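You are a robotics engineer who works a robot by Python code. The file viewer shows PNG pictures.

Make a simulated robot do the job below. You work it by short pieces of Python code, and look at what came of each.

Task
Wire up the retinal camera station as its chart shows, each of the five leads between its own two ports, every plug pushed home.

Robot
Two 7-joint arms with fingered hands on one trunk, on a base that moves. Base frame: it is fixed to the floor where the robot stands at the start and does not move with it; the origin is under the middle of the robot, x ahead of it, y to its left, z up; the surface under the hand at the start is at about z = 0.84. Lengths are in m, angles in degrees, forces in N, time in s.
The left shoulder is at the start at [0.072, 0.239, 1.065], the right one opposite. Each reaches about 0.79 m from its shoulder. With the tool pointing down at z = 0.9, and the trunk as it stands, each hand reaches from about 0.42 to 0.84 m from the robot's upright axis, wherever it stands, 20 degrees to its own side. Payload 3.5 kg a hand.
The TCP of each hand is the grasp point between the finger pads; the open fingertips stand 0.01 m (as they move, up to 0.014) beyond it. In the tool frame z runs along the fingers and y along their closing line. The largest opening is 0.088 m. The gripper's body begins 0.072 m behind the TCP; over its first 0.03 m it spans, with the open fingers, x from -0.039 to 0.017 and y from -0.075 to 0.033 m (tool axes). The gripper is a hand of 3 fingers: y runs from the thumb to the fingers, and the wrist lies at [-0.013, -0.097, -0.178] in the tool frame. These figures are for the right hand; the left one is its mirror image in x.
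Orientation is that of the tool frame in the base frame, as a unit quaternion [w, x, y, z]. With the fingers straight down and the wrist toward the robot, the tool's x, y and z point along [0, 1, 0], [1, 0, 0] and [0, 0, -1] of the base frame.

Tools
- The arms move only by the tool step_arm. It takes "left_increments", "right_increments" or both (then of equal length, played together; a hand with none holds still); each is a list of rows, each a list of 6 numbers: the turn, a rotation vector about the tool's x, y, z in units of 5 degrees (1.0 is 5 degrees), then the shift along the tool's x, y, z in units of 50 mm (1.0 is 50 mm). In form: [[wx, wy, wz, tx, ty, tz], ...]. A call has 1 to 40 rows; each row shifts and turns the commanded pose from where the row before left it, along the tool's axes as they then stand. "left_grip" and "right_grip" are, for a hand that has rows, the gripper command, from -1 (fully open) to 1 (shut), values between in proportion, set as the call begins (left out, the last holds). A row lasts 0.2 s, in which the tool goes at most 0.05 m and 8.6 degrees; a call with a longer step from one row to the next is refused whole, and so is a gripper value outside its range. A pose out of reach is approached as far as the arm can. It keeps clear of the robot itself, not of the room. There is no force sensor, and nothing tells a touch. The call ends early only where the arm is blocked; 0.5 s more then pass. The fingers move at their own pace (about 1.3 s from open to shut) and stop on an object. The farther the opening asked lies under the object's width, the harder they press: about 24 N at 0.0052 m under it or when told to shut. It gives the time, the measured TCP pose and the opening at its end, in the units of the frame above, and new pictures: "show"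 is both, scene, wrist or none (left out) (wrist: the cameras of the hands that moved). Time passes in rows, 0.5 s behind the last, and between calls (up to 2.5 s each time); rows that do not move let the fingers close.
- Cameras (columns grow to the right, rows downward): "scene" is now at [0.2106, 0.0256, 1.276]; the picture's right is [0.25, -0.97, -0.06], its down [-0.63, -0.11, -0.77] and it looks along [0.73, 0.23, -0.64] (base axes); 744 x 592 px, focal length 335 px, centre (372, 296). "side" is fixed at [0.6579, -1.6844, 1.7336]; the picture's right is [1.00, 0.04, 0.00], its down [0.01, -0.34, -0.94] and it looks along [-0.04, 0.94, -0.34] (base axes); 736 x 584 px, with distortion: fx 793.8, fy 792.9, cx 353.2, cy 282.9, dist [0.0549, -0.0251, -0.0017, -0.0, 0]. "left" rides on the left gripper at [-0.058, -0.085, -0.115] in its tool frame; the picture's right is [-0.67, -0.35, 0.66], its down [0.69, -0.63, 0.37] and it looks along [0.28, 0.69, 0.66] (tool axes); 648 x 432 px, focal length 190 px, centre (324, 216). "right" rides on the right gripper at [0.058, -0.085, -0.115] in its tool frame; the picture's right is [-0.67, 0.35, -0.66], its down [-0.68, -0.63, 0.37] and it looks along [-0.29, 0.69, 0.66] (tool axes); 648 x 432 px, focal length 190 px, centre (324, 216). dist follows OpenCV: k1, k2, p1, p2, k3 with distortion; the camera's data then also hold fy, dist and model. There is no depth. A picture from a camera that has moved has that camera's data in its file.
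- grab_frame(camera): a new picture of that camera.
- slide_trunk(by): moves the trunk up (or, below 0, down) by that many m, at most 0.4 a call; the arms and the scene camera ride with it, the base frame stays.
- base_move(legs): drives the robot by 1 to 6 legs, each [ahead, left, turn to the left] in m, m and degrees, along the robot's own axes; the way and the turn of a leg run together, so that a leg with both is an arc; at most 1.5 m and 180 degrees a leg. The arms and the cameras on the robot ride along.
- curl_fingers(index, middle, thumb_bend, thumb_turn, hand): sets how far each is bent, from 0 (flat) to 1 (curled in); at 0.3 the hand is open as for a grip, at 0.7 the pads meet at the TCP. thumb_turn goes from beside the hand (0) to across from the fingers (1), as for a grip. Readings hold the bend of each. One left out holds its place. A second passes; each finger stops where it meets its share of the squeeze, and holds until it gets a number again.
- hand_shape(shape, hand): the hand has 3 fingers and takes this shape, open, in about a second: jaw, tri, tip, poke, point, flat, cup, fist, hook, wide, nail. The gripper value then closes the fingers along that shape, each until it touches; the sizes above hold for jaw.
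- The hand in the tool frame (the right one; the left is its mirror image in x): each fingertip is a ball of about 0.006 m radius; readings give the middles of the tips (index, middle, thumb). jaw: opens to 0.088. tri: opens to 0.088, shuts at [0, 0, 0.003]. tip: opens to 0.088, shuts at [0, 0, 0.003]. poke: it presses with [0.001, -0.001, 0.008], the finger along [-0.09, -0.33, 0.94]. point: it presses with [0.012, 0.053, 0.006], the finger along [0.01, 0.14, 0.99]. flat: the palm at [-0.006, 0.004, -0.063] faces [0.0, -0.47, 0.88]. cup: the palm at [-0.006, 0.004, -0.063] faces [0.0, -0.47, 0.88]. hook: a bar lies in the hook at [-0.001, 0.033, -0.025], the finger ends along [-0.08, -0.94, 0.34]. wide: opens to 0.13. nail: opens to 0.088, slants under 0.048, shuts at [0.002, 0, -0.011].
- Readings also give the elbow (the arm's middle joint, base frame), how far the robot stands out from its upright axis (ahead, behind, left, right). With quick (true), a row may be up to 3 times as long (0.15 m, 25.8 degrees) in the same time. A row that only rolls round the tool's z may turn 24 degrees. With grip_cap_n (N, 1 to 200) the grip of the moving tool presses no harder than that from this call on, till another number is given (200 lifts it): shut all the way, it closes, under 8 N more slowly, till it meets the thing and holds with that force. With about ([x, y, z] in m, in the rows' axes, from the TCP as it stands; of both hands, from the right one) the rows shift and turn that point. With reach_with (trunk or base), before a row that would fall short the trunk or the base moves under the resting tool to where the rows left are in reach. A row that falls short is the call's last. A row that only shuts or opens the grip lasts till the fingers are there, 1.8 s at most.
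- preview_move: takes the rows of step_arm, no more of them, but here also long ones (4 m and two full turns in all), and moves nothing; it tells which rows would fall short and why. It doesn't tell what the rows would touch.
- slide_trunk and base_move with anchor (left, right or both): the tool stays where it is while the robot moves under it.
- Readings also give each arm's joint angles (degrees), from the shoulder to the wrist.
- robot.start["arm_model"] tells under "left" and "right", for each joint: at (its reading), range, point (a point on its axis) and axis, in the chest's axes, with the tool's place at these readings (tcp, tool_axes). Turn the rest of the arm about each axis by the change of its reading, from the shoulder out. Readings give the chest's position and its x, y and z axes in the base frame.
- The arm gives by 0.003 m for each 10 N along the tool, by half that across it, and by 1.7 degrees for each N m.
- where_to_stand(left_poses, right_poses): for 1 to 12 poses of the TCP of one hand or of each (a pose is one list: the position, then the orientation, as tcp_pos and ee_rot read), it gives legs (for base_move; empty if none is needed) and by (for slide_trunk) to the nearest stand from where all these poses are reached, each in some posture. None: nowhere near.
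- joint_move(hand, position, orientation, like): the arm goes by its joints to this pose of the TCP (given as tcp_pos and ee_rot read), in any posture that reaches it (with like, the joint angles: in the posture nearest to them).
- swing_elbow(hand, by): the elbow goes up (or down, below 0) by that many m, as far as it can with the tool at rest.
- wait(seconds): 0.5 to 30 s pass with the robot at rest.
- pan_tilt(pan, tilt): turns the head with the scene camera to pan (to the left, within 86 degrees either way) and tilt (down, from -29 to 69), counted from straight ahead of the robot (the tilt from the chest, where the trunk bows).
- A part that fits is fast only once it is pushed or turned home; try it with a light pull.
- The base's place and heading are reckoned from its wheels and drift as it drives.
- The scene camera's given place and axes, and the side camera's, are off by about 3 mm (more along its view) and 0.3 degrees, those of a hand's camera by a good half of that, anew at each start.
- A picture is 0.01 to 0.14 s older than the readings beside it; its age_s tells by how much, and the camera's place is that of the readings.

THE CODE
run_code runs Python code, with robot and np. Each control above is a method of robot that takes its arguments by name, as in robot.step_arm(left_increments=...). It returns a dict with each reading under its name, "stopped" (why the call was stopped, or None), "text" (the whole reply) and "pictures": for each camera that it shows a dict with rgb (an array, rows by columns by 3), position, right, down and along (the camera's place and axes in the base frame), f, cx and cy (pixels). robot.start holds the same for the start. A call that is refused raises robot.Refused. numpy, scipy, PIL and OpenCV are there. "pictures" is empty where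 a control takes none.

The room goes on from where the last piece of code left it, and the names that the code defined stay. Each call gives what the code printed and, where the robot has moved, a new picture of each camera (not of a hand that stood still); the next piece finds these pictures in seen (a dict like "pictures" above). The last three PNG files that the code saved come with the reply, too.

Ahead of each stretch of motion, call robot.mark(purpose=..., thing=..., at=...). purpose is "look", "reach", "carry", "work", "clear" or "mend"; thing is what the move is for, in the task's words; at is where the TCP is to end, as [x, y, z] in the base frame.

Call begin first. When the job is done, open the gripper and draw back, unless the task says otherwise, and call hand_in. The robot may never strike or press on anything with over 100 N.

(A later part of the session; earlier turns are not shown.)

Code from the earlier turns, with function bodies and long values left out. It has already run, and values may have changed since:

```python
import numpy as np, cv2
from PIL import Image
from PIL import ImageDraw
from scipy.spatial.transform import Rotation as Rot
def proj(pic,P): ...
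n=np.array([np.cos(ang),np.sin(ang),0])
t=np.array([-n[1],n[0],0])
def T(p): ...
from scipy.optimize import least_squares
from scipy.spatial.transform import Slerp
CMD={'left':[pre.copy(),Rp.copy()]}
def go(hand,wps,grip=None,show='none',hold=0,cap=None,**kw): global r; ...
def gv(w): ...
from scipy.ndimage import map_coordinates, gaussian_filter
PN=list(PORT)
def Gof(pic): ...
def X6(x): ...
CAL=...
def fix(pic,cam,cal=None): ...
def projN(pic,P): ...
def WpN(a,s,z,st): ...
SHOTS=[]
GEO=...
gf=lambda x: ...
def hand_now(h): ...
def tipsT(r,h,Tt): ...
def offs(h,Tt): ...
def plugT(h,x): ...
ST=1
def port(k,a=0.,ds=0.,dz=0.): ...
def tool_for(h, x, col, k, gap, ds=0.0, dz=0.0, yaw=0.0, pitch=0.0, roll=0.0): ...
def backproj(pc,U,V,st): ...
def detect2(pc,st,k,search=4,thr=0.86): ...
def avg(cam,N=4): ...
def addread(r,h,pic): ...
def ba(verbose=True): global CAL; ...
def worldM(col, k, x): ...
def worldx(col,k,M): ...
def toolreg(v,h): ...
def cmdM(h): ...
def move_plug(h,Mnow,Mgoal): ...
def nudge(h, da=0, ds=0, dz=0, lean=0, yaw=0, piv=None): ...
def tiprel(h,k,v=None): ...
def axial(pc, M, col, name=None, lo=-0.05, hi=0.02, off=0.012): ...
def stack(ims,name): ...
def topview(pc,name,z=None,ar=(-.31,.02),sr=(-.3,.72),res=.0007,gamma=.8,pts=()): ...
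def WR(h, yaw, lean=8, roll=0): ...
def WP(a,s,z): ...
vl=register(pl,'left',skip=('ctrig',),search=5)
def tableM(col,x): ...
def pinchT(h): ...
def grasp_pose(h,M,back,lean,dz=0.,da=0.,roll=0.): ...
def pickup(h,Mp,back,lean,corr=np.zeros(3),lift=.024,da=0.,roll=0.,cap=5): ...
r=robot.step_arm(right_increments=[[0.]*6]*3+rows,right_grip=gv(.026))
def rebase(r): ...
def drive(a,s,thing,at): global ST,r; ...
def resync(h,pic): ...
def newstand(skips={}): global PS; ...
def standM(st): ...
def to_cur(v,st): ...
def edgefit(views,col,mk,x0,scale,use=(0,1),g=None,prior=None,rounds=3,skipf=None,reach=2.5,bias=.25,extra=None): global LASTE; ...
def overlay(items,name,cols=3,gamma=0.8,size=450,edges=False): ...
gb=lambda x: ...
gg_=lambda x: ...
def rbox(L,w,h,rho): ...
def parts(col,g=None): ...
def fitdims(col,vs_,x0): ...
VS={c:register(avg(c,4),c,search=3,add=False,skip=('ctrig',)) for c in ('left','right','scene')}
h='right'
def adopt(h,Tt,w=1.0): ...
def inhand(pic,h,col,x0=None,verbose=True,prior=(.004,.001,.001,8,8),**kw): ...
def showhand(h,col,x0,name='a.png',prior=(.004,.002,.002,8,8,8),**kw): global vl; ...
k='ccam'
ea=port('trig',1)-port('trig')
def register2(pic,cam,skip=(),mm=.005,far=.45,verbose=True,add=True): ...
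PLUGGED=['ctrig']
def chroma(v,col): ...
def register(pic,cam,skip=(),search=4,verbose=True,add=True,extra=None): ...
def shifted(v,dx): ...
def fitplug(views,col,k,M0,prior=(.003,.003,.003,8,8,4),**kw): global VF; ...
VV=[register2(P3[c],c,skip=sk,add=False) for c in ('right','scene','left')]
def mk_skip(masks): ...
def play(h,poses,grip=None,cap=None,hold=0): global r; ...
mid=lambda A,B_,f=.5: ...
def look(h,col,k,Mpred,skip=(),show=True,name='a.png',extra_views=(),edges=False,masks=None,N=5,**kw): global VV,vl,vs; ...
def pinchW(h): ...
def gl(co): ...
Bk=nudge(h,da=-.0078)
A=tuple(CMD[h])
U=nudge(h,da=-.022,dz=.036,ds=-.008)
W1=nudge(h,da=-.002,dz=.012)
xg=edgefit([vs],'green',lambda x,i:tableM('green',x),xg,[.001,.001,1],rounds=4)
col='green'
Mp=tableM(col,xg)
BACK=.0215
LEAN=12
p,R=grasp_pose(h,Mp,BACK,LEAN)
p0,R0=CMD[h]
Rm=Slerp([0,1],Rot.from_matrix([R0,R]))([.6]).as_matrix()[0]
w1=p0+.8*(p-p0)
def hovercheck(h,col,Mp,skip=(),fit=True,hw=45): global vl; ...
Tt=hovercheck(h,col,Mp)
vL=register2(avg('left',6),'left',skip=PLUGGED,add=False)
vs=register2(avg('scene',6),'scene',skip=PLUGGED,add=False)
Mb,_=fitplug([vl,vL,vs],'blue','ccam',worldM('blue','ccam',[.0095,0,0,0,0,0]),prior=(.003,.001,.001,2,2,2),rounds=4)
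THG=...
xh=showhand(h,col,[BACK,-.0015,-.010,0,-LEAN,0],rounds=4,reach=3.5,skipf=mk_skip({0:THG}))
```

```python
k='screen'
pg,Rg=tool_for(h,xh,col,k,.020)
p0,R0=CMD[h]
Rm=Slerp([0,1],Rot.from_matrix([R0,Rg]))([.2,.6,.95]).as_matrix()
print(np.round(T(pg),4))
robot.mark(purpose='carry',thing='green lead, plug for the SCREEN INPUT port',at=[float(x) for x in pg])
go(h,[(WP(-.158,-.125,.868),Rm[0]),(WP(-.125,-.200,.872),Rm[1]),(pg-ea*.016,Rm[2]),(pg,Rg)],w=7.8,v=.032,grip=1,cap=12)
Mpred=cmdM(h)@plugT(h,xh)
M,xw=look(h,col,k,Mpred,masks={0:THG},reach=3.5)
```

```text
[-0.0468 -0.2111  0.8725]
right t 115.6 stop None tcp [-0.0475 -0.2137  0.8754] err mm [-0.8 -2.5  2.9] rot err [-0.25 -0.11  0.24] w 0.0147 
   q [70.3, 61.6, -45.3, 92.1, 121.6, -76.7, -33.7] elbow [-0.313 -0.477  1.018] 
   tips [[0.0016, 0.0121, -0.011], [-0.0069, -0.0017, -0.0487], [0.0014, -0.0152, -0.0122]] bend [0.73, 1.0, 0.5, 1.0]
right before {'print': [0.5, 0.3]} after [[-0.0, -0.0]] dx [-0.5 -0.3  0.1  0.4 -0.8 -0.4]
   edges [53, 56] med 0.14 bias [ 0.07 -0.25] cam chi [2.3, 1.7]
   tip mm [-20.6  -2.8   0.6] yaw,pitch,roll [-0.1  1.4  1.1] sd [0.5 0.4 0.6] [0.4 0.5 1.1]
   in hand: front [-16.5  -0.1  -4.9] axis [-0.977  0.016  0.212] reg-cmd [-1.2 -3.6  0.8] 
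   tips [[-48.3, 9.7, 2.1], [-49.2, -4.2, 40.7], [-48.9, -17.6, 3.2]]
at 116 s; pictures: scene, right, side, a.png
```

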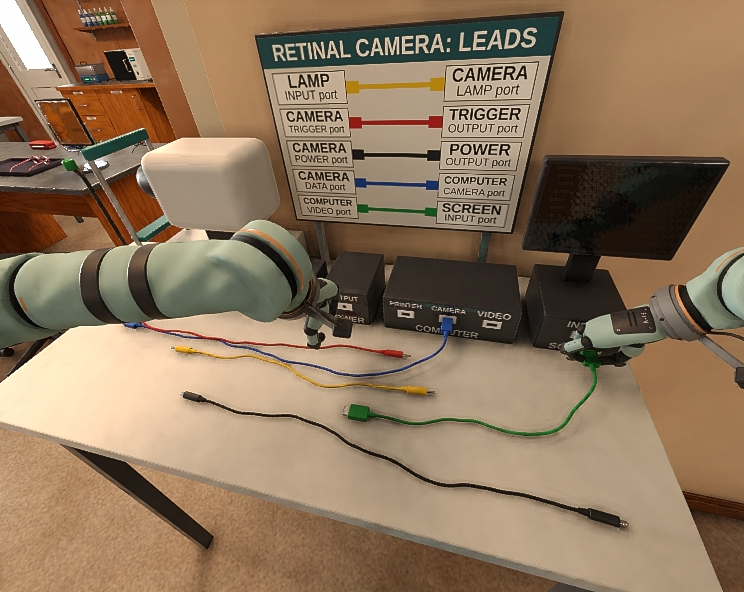

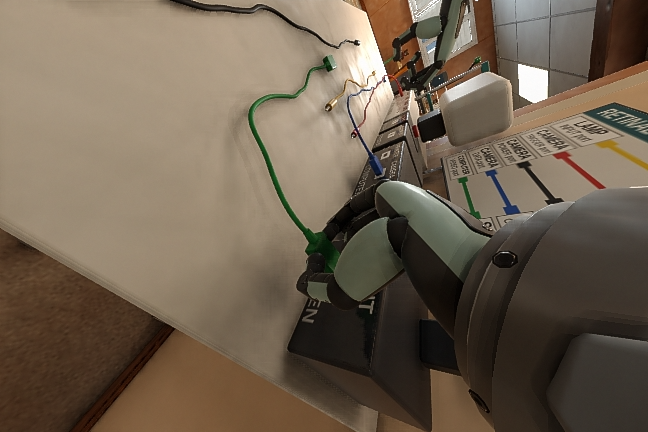

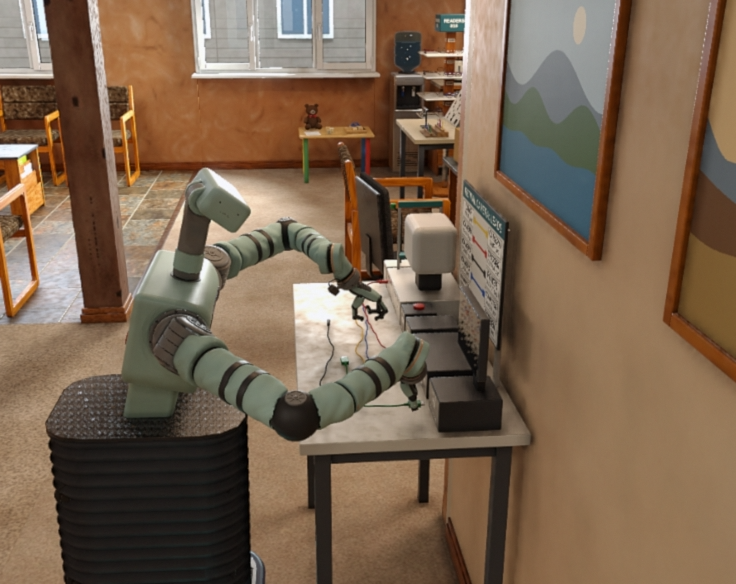

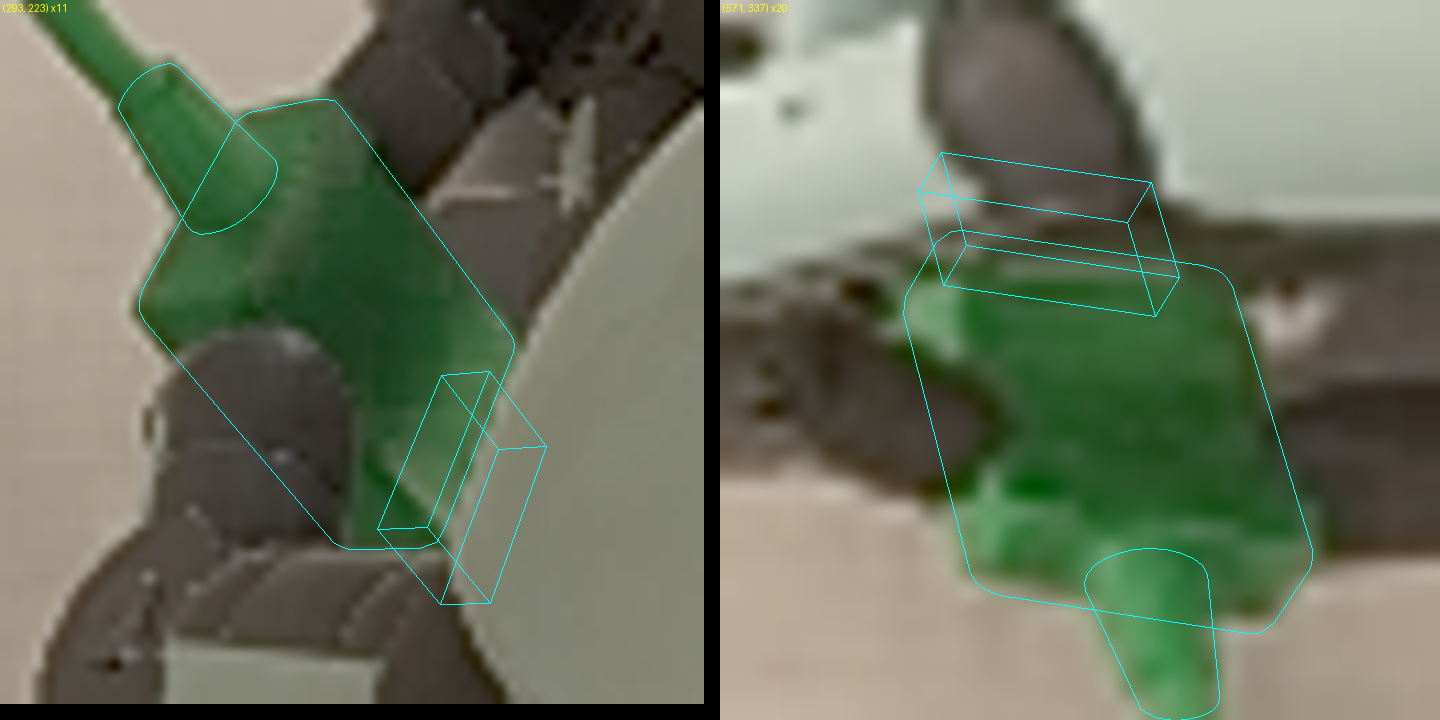

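```python
def ortho(v,k,sr=(-.06,.06),zr=(-.04,.035),res=.0002,a=0.):
    ss,zz=np.meshgrid(np.arange(sr[1],sr[0],-res),np.arange(zr[1],zr[0],-res))
    uv,dep=projN(v,WpN(a+0*ss,CAL['s'][k]+ss,CAL['z']+zz,ST))
    im=np.stack([map_coordinates(v['rgb'][...,c].astype(float),[uv[...,1],uv[...,0]],order=3,cval=0) for c in range(3)],-1).clip(0,255)
    im=Image.fromarray((255*(im/255)**.6).astype(np.uint8)); d=ImageDraw.Draw(im)
    for s_ in np.arange(-.1,.1,.01):
        for z_ in np.arange(-.04,.04,.01):
            x=(sr[1]-s_)/res;y=(zr[1]-z_)/res; d.line([x-2,y,x+2,y],fill=(0,255,255)); d.line([x,y-2,x,y+2],fill=(0,255,255))
        d.text(((sr[1]-s_)/res,0),'%d'%round(s_*1e3),fill=(255,255,0))
    for z_ in np.arange(-.04,.04,.01): d.text((0,(zr[1]-z_)/res),'%d'%round(z_*1e3),fill=(255,255,0))
    return im
def grid(ims,name,cols=2):
    w=max(i.width for i in ims);hh=max(i.height for i in ims); o=Image.new('RGB',(w*cols,hh*((len(ims)+cols-1)//cols)))
    for i,im in enumerate(ims): o.paste(im,((i%cols)*w,(i//cols)*hh))
    o.save(name)
ps=avg('scene',8); pr=avg('right',8)
vs=register2(ps,'scene',skip=PLUGGED+['screen'],add=False); vr=register2(pr,'right',skip=PLUGGED+['screen'],add=False)
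print(ps['position'],VS['scene']['position'])
grid([ortho(v,'screen',sr=(-.07,.07)) for v in (VS['right'],VS['scene'],vr,vs)],'a.png')
```

```text
scene before {'pow': [-0.1, 0.1], 'print': [-0.1, 0.1], 'video': [-0.3, 0.1]} after [[-0.0, 0.0], [-0.0, -0.0], [0.1, -0.0]] dx [ 0.1 -0.1 -0.2  0.1  0.3 -0.3]
right before {'print': [0.5, 0.3]} after [[-0.0, -0.0]] dx [-0.5 -0.3  0.1  0.4 -0.8 -0.4]
[0.3267 0.0276 1.2767] [0.32902235 0.02638225 1.27282153]
at 116 s; pictures: a.png
```

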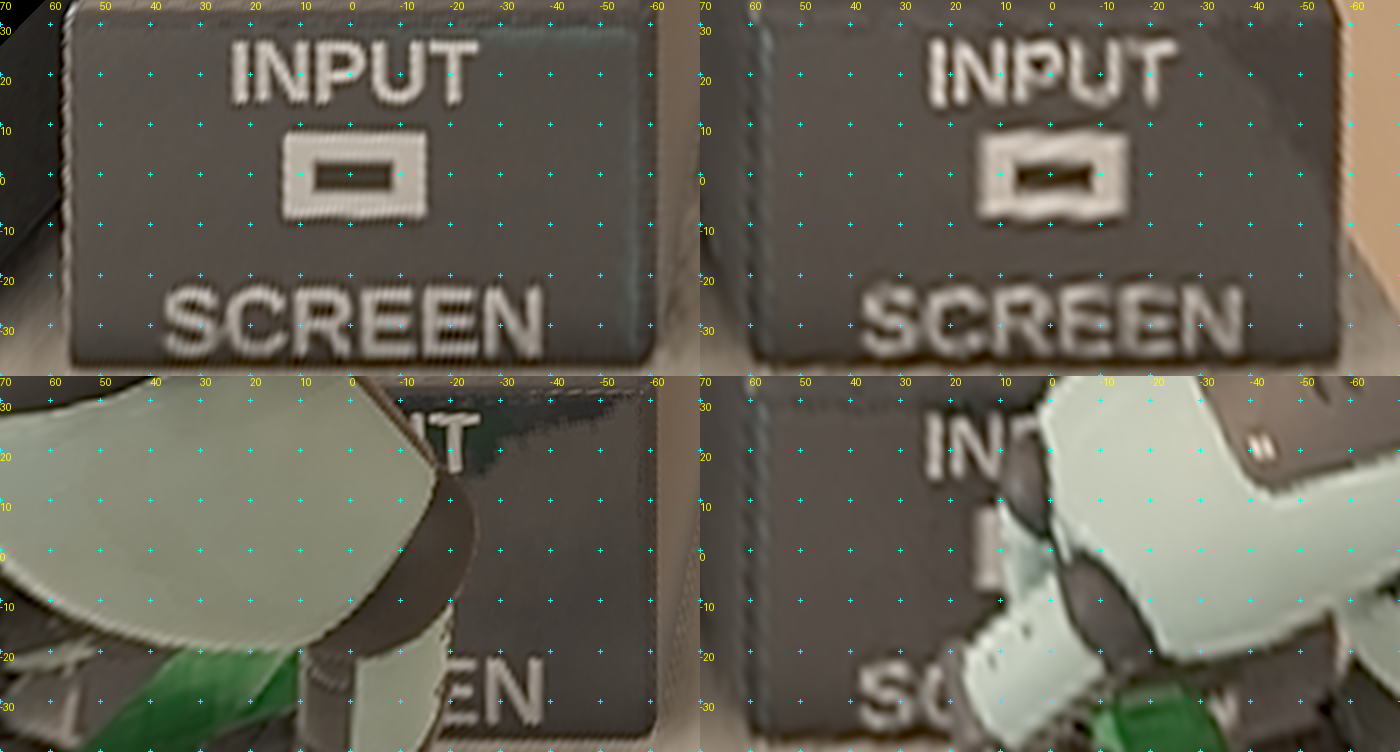

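```python
def orthoG(v,k,ss,zz,st=None):
    uv,dep=projN(v,WpN(0*ss,CAL['s'][k]+ss,CAL['z']+zz,ST if st is None else st)); H_,W_=v['rgb'].shape[:2]
    g=map_coordinates(v['rgb'].astype(float).mean(2),[uv[...,1],uv[...,0]],order=3,mode='nearest')
    ok=(uv[...,0]>0)&(uv[...,1]>0)&(uv[...,0]<W_-1)&(uv[...,1]<H_-1)&(dep>0); return g.astype(np.float32),ok
TPL={}
def mktpl(v,k,cents,hw=(.007,.008),st=None,ref=None):
    # letters near port k as seen in view v, placed relative to the hole `ref` (k by default) in the same view
    st=ST if st is None else st; ref=ref or k
    o=detect2(v,st,ref,3); s_,z_=backproj(v,np.array(o[0][0]),np.array(o[0][1]),st); ds_,dz_=float(s_-CAL['s'][ref]),float(z_-CAL['z']); print(k,'hole off',round(ds_*1e3,2),round(dz_*1e3,2))
    for c in cents:
        h_=np.array(c[2:])/1e3 if len(c)>2 else hw; c=np.array(c[:2])/1e3
        ss,zz=np.meshgrid(np.arange(-round(h_[0]/.00025),round(h_[0]/.00025)+1)*.00025,np.arange(-round(h_[1]/.00025),round(h_[1]/.00025)+1)*.00025)
        TPL.setdefault(k,[]).append((c,orthoG(v,k,ss+c[0]+ds_,zz+c[1]+dz_,st)[0]))
def findmarks(pc,ks,srch=.004,thr=.88):
    out=[]; m=int(srch/.00025)
    for k in ks:
        for c,tp in TPL.get(k,[]):
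            ny,nx=tp.shape; ss,zz=np.meshgrid((np.arange(nx+2*m)-(nx//2+m))*.00025,(np.arange(ny+2*m)-(ny//2+m))*.00025)
            g,ok=orthoG(pc,k,ss+c[0],zz+c[1])
            if not ok[m:-m,m:-m].all(): continue
            sc=cv2.matchTemplate(gaussian_filter(g,1.5),gaussian_filter(tp,1.5),cv2.TM_CCOEFF_NORMED); j,i=np.unravel_index(sc.argmax(),sc.shape)
            if sc.max()<thr or min(i,j)==0 or max(i,j)==2*m: continue
            di=.5*(sc[j,i-1]-sc[j,i+1])/(sc[j,i-1]-2*sc[j,i]+sc[j,i+1]); dj=.5*(sc[j-1,i]-sc[j+1,i])/(sc[j-1,i]-2*sc[j,i]+sc[j+1,i])
            d=np.array([i+di-m,j+dj-m])*.00025
            out.append((port(k,0,c[0],c[1]),proj(pc,port(k,0,c[0]+d[0],c[1]+d[1])),f'{k}{np.round(c*1e3).astype(int).tolist()} ncc {sc.max():.2f} d {np.round(d*1e3,1).tolist()}'))
    return out
def register2(pic,cam,skip=(),mm=.005,far=.45,verbose=True,add=True,marks=None):
    pc=fix(pic,cam); d={}
    for k_ in PN:
        if k_ in skip: continue
        d_=np.linalg.norm(port(k_)-pc['position'])
        if cam!='scene' and d_>far: continue
        o=detect2(pc,ST,k_,int(np.clip(round(pc['f']*mm/d_*1.2),2,10)) if cam!='scene' else 2)
        if o is not None: d[k_]=o[0]
    lm=findmarks(pc,list(TPL) if marks is None else marks)
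    C=Gof(pc); P=np.array([port(k) for k in d]+[x[0] for x in lm]).reshape(-1,3); uv=np.array(list(d.values())+[x[1] for x in lm]).reshape(-1,2)
    sg=np.array([.001]*3+[.002]*3)
    sp=np.sqrt(.15**2+(pc['f']*np.array([.0002]*len(d)+[.0003]*len(lm))/np.linalg.norm(P-pc['position'],axis=1))**2)[:,None]
    s=least_squares(lambda x:np.r_[((projN(shifted(pc,x),P)[0]-uv)/sp).ravel(),x/sg],np.zeros(6),x_scale=sg,loss='soft_l1',f_scale=2)
    o=shifted(pc,s.x); o['L']=np.linalg.cholesky(s.jac.T@s.jac).T
    if verbose: print(cam,'before',{k:np.round(v-proj(pc,port(k)),1).tolist() for k,v in d.items()},[x[2] for x in lm],'after',np.round(projN(o,P)[0]-uv,1).tolist(),'dx',np.round(s.x*1e3,1))
    if add and d: SHOTS.append(({a:b for a,b in pic.items() if a!='rgb'},cam,ST,d))
    return o
mktpl(VS['right'],'screen',[(-21,23,6,6),(19,21,7,8),(-32,-29,7.5,7.5),(31,-29,7.5,7.5)])
vr=register2(pr,'right',skip=PLUGGED+['screen'],add=False); vs=register2(ps,'scene',skip=PLUGGED+['screen'],add=False)
M,xw=fitplug([vr,vs],col,k,M,rounds=4,skipf=mk_skip({0:THG,1:[[(575,335),(600,335),(600,351),(585,350.5),(575,350)],[(578,353),(584,356),(584,359),(578,360)],[(599,355),(605,355),(605,362),(600,362)]]}))
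overlay([(VF[0],M,col,32),(VF[1],M,col,18,[port(k)])],'a.png',size=720,gamma=.55,edges=True)
Tt=toolreg(VF[0],h); Mh=np.linalg.inv(Tt)@M; print('in hand',np.round(Mh[:3,3]*1e3,1),np.round(plugT(h,xh)[:3,3]*1e3,1),np.round(tiprel(h,k,VF[0])*1e3,1).tolist())
```

```text
screen hole off -0.46 -0.23
right before {'print': [0.5, 0.3]} ['screen[-21, 23] ncc 0.97 d [-1.1, 1.3]', 'screen[-32, -29] ncc 0.97 d [-1.1, 2.1]'] after [[0.0, 0.0], [0.1, -0.0], [-0.2, -0.1]] dx [-0.9 -0.9  0.5  0.1 -0.3  1.1]
scene before {'pow': [-0.1, 0.1], 'print': [-0.1, 0.1], 'video': [-0.3, 0.1]} ['screen[19, 21] ncc 0.97 d [0.9, -0.5]', 'screen[31, -29] ncc 0.91 d [0.7, -0.1]'] after [[0.0, 0.0], [-0.1, -0.0], [-0.1, -0.0], [0.2, -0.0], [0.0, 0.1]] dx [-0.1 -0.2 -0.9  0.1  0.7 -0.2]
   edges [57, 26] med 0.08 bias [0.09 0.19] cam chi [0.2, 0.2]
   tip mm [-20.5  -2.6   1.7] yaw,pitch,roll [-0.2  1.6 -0.6] sd [0.3 0.3 0.4] [0.5 0.6 1.1]
in hand [-16.1  -0.8  -5.8] [-15.9  -1.   -5.5] [[-47.7, 10.6, 2.3], [-48.5, -3.2, 40.9], [-48.3, -16.7, 3.5]]
at 116 s; pictures: a.png
```

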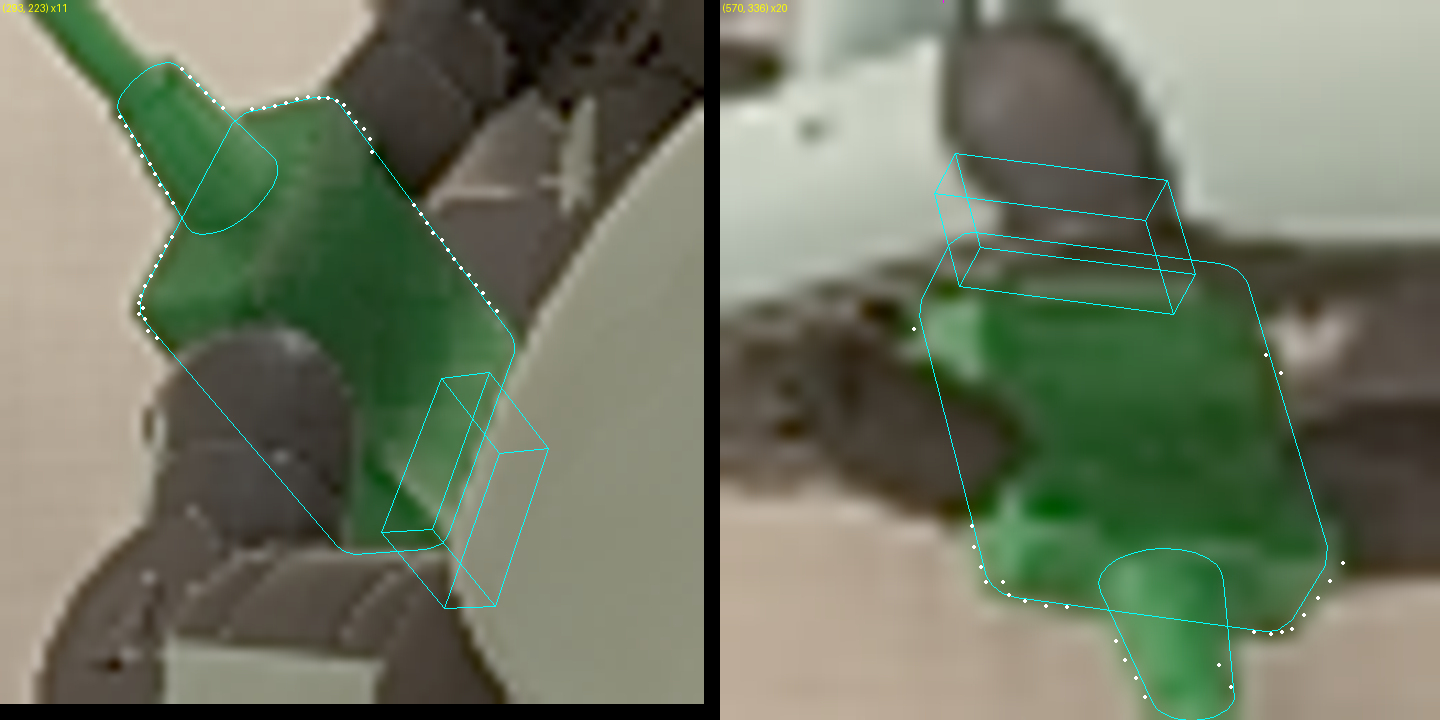

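```python
def capsules(h,Tt):
    sg=1 if h=='right' else -1; tp=np.array(r[h+'_fingertips']); f=lambda p:Tt[:3,:3]@p+Tt[:3,3]
    return [(f(tp[0]),f(tp[0]+[0,.03,-.012]),.0065),(f(tp[2]),f(tp[2]+[0,-.028,-.008]),.007),(f(tp[1]),f(tp[1]+[-.006*sg,.035,.01]),.008)]
def capmask(v,caps):
    out=[]
    for a_,b_,rad in caps:
        pts=[]
        for c in (a_,b_):
            u=np.array(proj(v,c)); d_=(c-v['position'])
            e1=np.cross(d_,v['down']); e1/=np.linalg.norm(e1); e2=np.cross(d_,e1); e2/=np.linalg.norm(e2)
            pts+=[proj(v,c+rad*(np.cos(q)*e1+np.sin(q)*e2)) for q in np.arange(12)*np.pi/6]
        out.append(cv2.convexHull(np.array(pts,np.float32))[:,0].tolist())
    return out
def frontmask(v,M,col):
    g=GEO[col]; w=g['w']/2-.001; hh=g.get('h',g['w'])/2+.001
    return [cv2.convexHull(np.array([proj(v,(M@[x,y,z,1])[:3]) for x in (-.001,.012) for y in (-w,w) for z in (-hh,hh)],np.float32))[:,0].tolist()]
THM={'right':THG,'left':[[(647-x,y) for x,y in THG[0]]]}
def look(h,col,k,Mpred,skip=(),show=True,name='a.png',extra_views=(),edges=True,N=6,auto=True,**kw):
    global vl,vs,VV
    sk=(k,)+tuple(skip)+tuple(PLUGGED)
    pl=avg(h,N); ps=avg('scene',N); addread(r,h,pl)
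    vl=register2(pl,h,skip=sk); vs=register2(ps,'scene',skip=sk,verbose=False)
    VV=[vl,vs]+[register2(avg(c,N),c,skip=sk,verbose=False) for c in extra_views]
    caps=capsules(h,toolreg(vl,h)); masks={0:THM[h]}
    for i in range(1,len(VV)): masks[i]=capmask(VV[i],caps)+frontmask(VV[i],Mpred,col)
    M,xw=fitplug(VV,col,k,Mpred,rounds=4,skipf=mk_skip(masks if auto else {}),**kw); vl,vs=VF[:2]
    Tt=toolreg(vl,h); Mh=np.linalg.inv(Tt)@M; print('   in hand: front',np.round(Mh[:3,3]*1e3,1),'axis',np.round(Mh[:3,0],3),'reg-cmd',np.round((T(Tt[:3,3])-T(CMD[h][0]))*1e3,1),'\n   tips',np.round(tiprel(h,k)*1e3,1).tolist())
    if show: overlay([(vl,M,col,32),(vs,M,col,18,[port(k)])]+[(v,M,col,30,[port(k)]) for v in VF[2:]],name,size=720 if not extra_views else 540,gamma=.55,edges=edges)
    return M,xw
Mg=worldM(col,k,[-.003,0,0,0,0,0])
pg,Rg=move_plug(h,M,Mg)
robot.mark(purpose='carry',thing='green lead, plug for the SCREEN INPUT port',at=[float(x) for x in pg])
go(h,[(pg,Rg)],N=3)
M,xw=look(h,col,k,Mg,reach=3)
```

```text
right t 116.8 stop None tcp [-0.0296 -0.2105  0.8736] err mm [-0.1 -2.1  2.1] rot err [-0.06 -0.02 -0.21] w 0.0146 
   q [73.1, 57.9, -46.2, 84.7, 124.3, -80.1, -35.6] elbow [-0.298 -0.461  1.016] 
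   tips [[0.0029, 0.0129, -0.0102], [-0.0069, -0.0017, -0.0487], [0.0006, -0.0146, -0.0112]] bend [0.73, 1.0, 0.5, 1.0]
right before {'print': [0.7, -0.1]} ['screen[-32, -29] ncc 0.97 d [-0.1, 2.4]'] after [[0.0, 0.0], [-0.2, -0.1]] dx [-1.4 -0.2  0.2 -0.4 -0.2  1.2]
   edges [58, 19] med 0.09 bias [0.09 0.09] cam chi [0.2, 0.2]
   tip mm [-1.8  1.7  0.9] yaw,pitch,roll [ 2.3  0.6 -2.3] sd [0.3 0.4 0.5] [0.5 0.7 1.2]
   in hand: front [-15.9  -0.3  -6.1] axis [-0.98   0.049  0.194] reg-cmd [ 0.8 -1.9  1.7] 
   tips [[-30.0, 14.7, 1.1], [-28.3, -0.1, 40.7], [-28.1, -12.8, 2.4]]
at 117 s; pictures: scene, right, side, a.png
```

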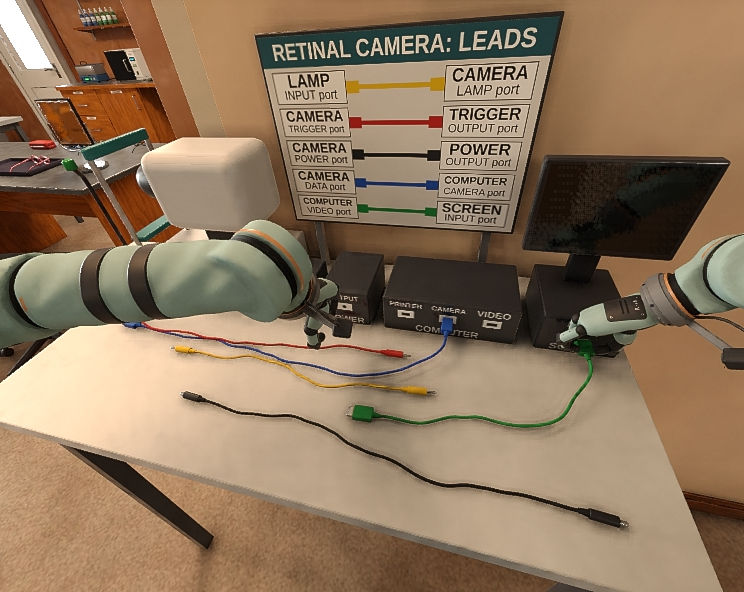

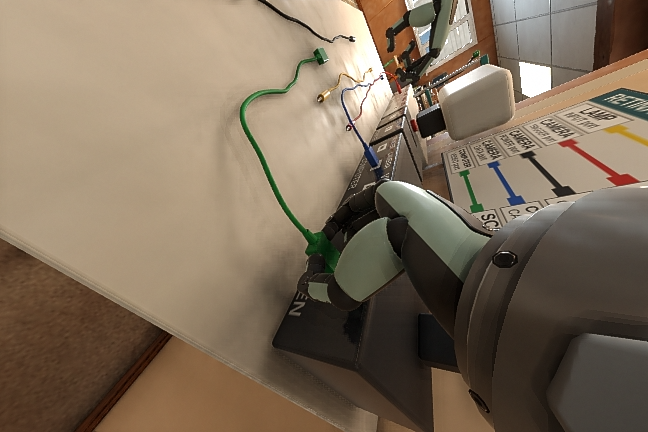

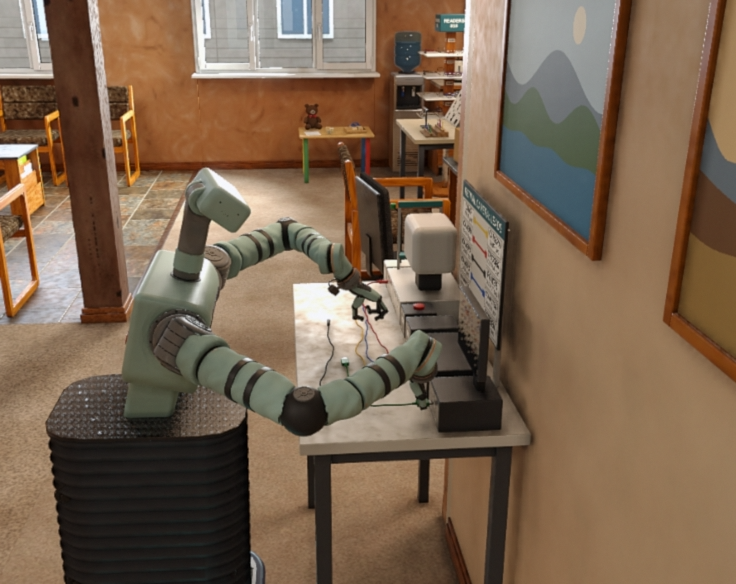

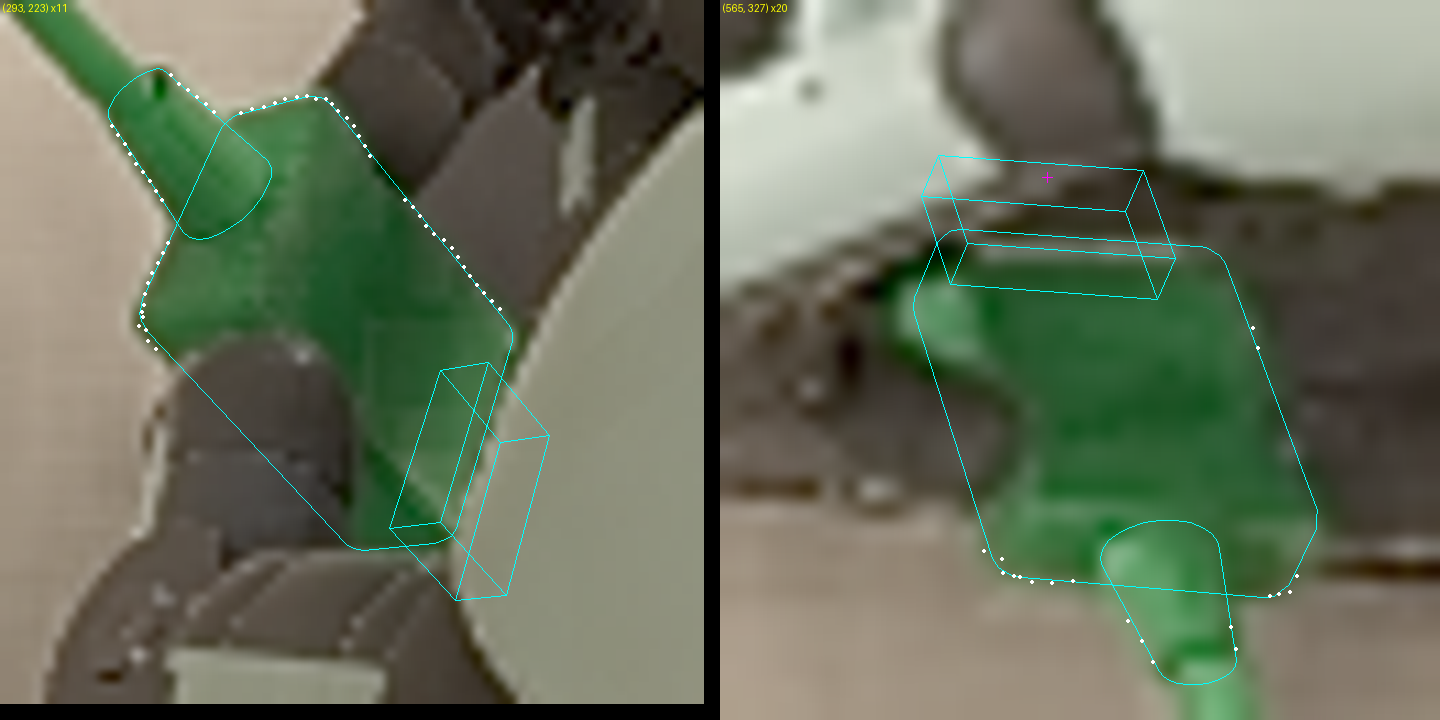

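```python
wp=[move_plug(h,M,worldM(col,k,x)) for x in ([-.0016,.0002,0.0001,0.3,0,-.7],[.0025,.0002,0.0001,0.3,0,-.7])]
robot.mark(purpose='work',thing='green lead, plug into the SCREEN INPUT port',at=[float(x) for x in wp[-1][0]])
play(h,[wp[0],mid(wp[0],wp[1],.1),mid(wp[0],wp[1],.55),wp[1]])
M,xw=look(h,col,k,worldM(col,k,[.0015,0,0,0,0,0]),reach=3)
```

```text
right t 117.9 stop None tcp [-0.027  -0.2123  0.8728] err mm [-1.8 -3.5  1.7] rot err [-0.03 -0.15  0.04] w 0.0146 
   q [72.1, 58.1, -45.4, 84.3, 124.3, -78.4, -35.3] elbow [-0.298 -0.462  1.013] 
   tips [[0.0023, 0.0121, -0.0104], [-0.0069, -0.0017, -0.0487], [0.0006, -0.0146, -0.0112]] bend [0.73, 1.0, 0.5, 1.0]
right before {'print': [0.1, 0.2], 'video': [0.5, 0.2]} ['screen[-32, -29] ncc 0.97 d [-1.0, 1.6]'] after [[0.1, -0.0], [-0.0, 0.1], [-0.2, -0.2]] dx [-0.7 -0.5  0.6  0.3  0.6  1.5]
   edges [56, 21] med 0.08 bias [0.07 0.2 ] cam chi [0.3, 0.3]
   tip mm [ 0.5 -0.3  0.7] yaw,pitch,roll [1.1 3.  0.6] sd [0.3 0.3 0.4] [0.4 0.6 1.1]
   in hand: front [-16.1   0.3  -6.8] axis [-0.987  0.067  0.145] reg-cmd [-1.3 -3.1  1. ] 
   tips [[-26.7, 12.2, 0.6], [-25.8, -3.1, 39.4], [-26.4, -14.6, 0.8]]
at 118 s; pictures: scene, side, a.png
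```

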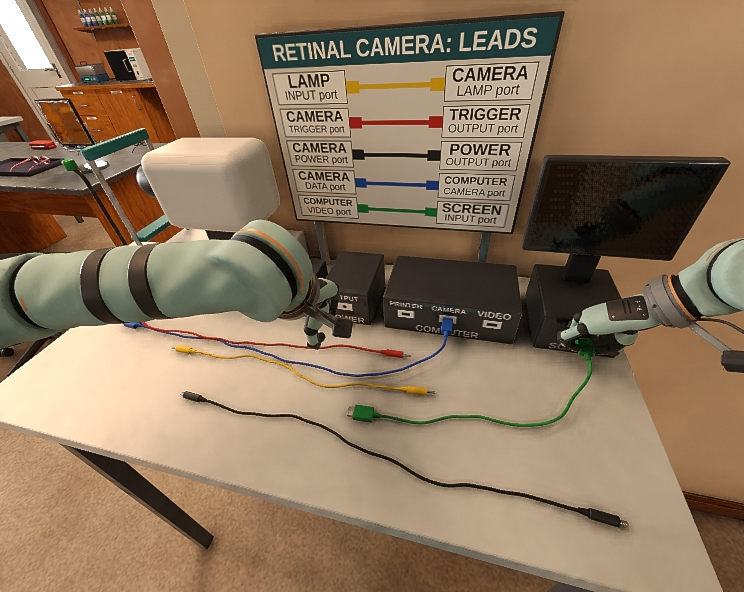

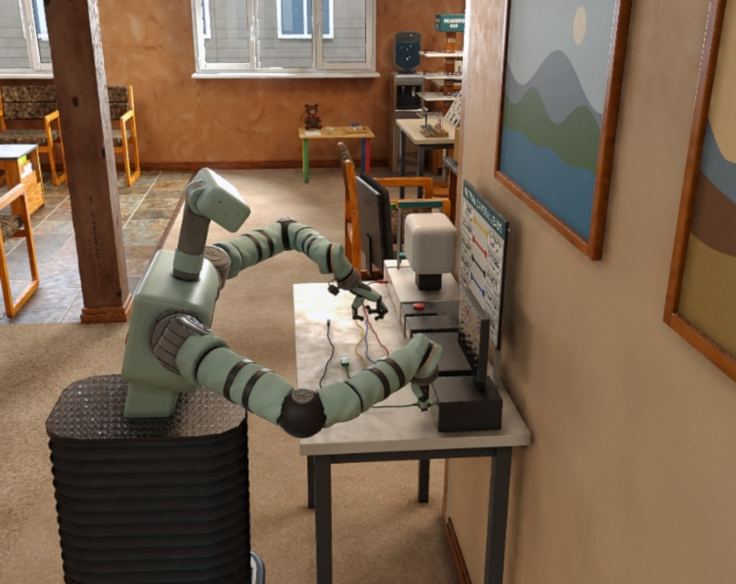

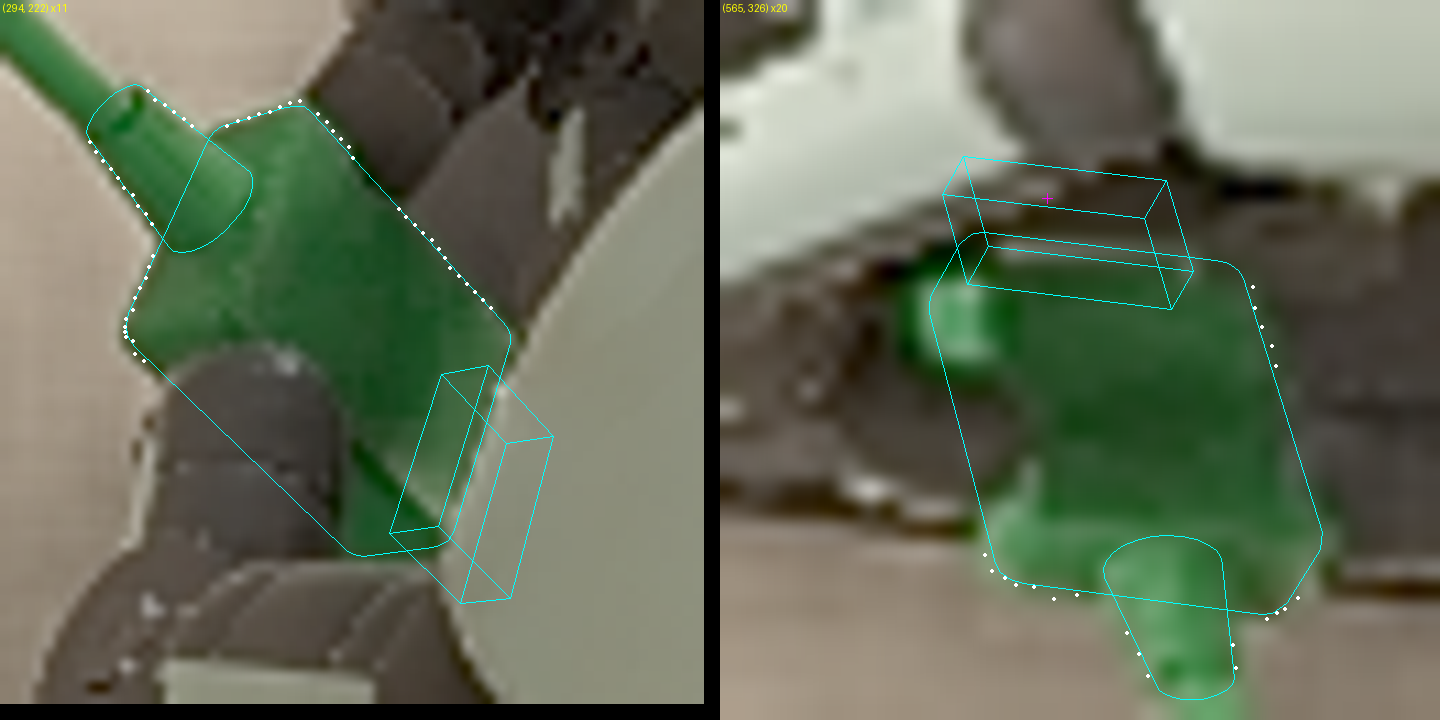

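```python
A=tuple(CMD[h]); Bk=nudge(h,da=.0012,dz=.0014,ds=.0009)
play(h,[mid(A,Bk,.6),Bk])
M,xw=look(h,col,k,worldM(col,k,[.0015,0,0,0,0,0]),reach=3)
```

```text
right t 118.6 stop None tcp [-0.0255 -0.2126  0.8738] err mm [-1.5 -4.7  1.3] rot err [-0.03 -0.15  0.04] w 0.0146 
   q [72.4, 57.8, -45.5, 83.8, 124.4, -78.7, -35.3] elbow [-0.299 -0.465  1.014] 
   tips [[0.0031, 0.0121, -0.0108], [-0.0069, -0.0017, -0.0487], [0.0014, -0.0151, -0.0122]] bend [0.73, 1.0, 0.5, 1.0]
right before {'print': [0.2, 0.4], 'video': [0.5, 0.6]} ['screen[-32, -29] ncc 0.97 d [-0.8, 2.0]'] after [[0.1, 0.0], [-0.0, -0.0], [-0.2, -0.1]] dx [-0.9 -0.7 -0.1  0.4  0.6  1.5]
   edges [59, 21] med 0.09 bias [0.1  0.22] cam chi [0.4, 0.4]
   tip mm [ 1.5 -0.5  0.6] yaw,pitch,roll [0.4 1.4 0.6] sd [0.3 0.4 0.5] [0.5 0.6 1.2]
   in hand: front [-15.5  -0.3  -6.7] axis [-0.984  0.054  0.172] reg-cmd [-0.8 -3.6 -0.1] 
   tips [[-25.9, 12.6, 1.2], [-24.2, -2.7, 39.8], [-25.8, -14.6, 1.9]]
at 119 s; pictures: scene, side, a.png
```

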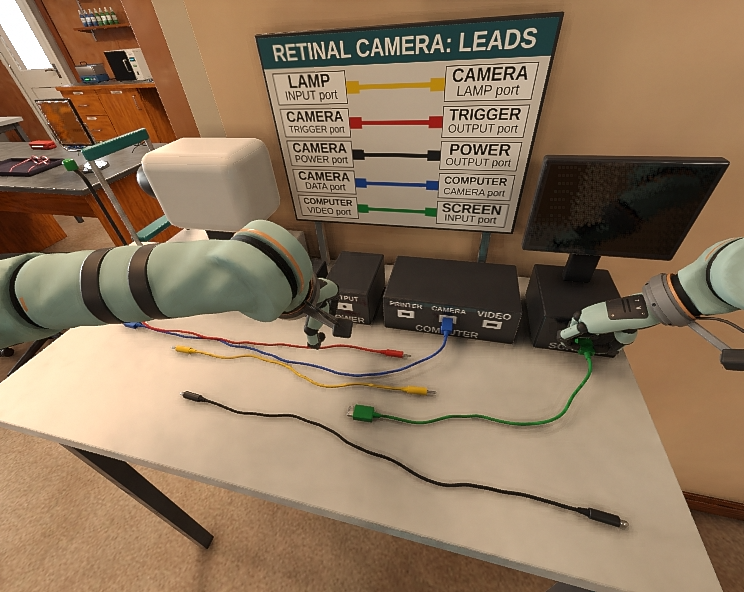

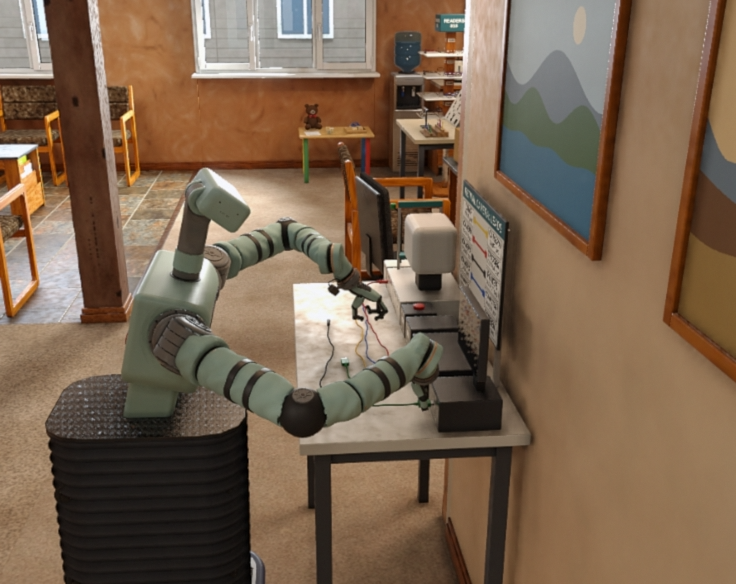

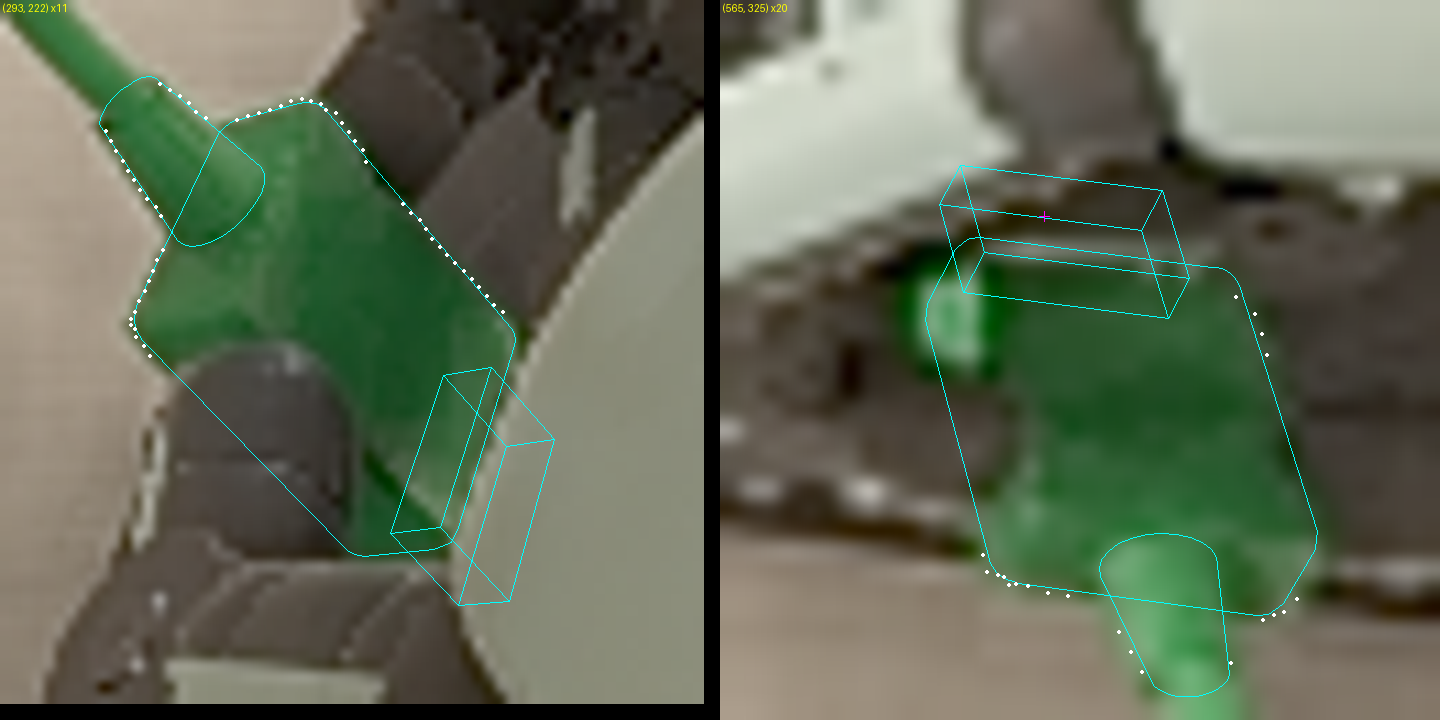

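```python
A=tuple(CMD[h]); Bk=nudge(h,da=.0075,dz=0,ds=.0005)
robot.mark(purpose='work',thing='green lead, push the plug home in the SCREEN INPUT port',at=[float(x) for x in Bk[0]])
play(h,[A]+[mid(A,Bk,f) for f in (.2,.5,.8,1)],grip=1,cap=20)
M,xw=look(h,col,k,worldM(col,k,[.006,0,0,0,0,0]),reach=4)
```

```text
right t 119.8 stop None tcp [-0.0211 -0.2095  0.8746] err mm [-4.6 -2.2  2.1] rot err [-0.03 -0.15  0.04] w 0.0142 
   q [73.2, 56.6, -45.7, 81.7, 124.5, -79.3, -35.9] elbow [-0.297 -0.456  1.011] 
   tips [[0.0047, 0.0103, -0.0111], [-0.0069, -0.0017, -0.0487], [0.0039, -0.0145, -0.0113]] bend [0.73, 1.0, 0.5, 1.0]
right before {'print': [0.5, -0.1], 'video': [0.8, -0.1]} ['screen[-32, -29] ncc 0.97 d [0.2, 1.6]'] after [[0.0, -0.0], [-0.0, 0.0], [-0.1, -0.0]] dx [-1.   0.1 -0.1 -0.1 -0.3  0.5]
   edges [82, 20] med 0.1 bias [0.2  0.21] cam chi [0.6, 0.6]
   tip mm [ 3.7 -0.   0.5] yaw,pitch,roll [-0.9 -0.2  1.1] sd [0.3 0.3 0.4] [0.4 0.5 0.7]
   in hand: front [-12.9  -1.2  -6.2] axis [-0.979  0.031  0.201] reg-cmd [-3.7 -2.6  1.1] 
   tips [[-22.9, 12.4, 2.3], [-19.6, -1.2, 40.9], [-23.4, -12.4, 1.7]]
at 120 s; pictures: scene, right, side, a.png
```

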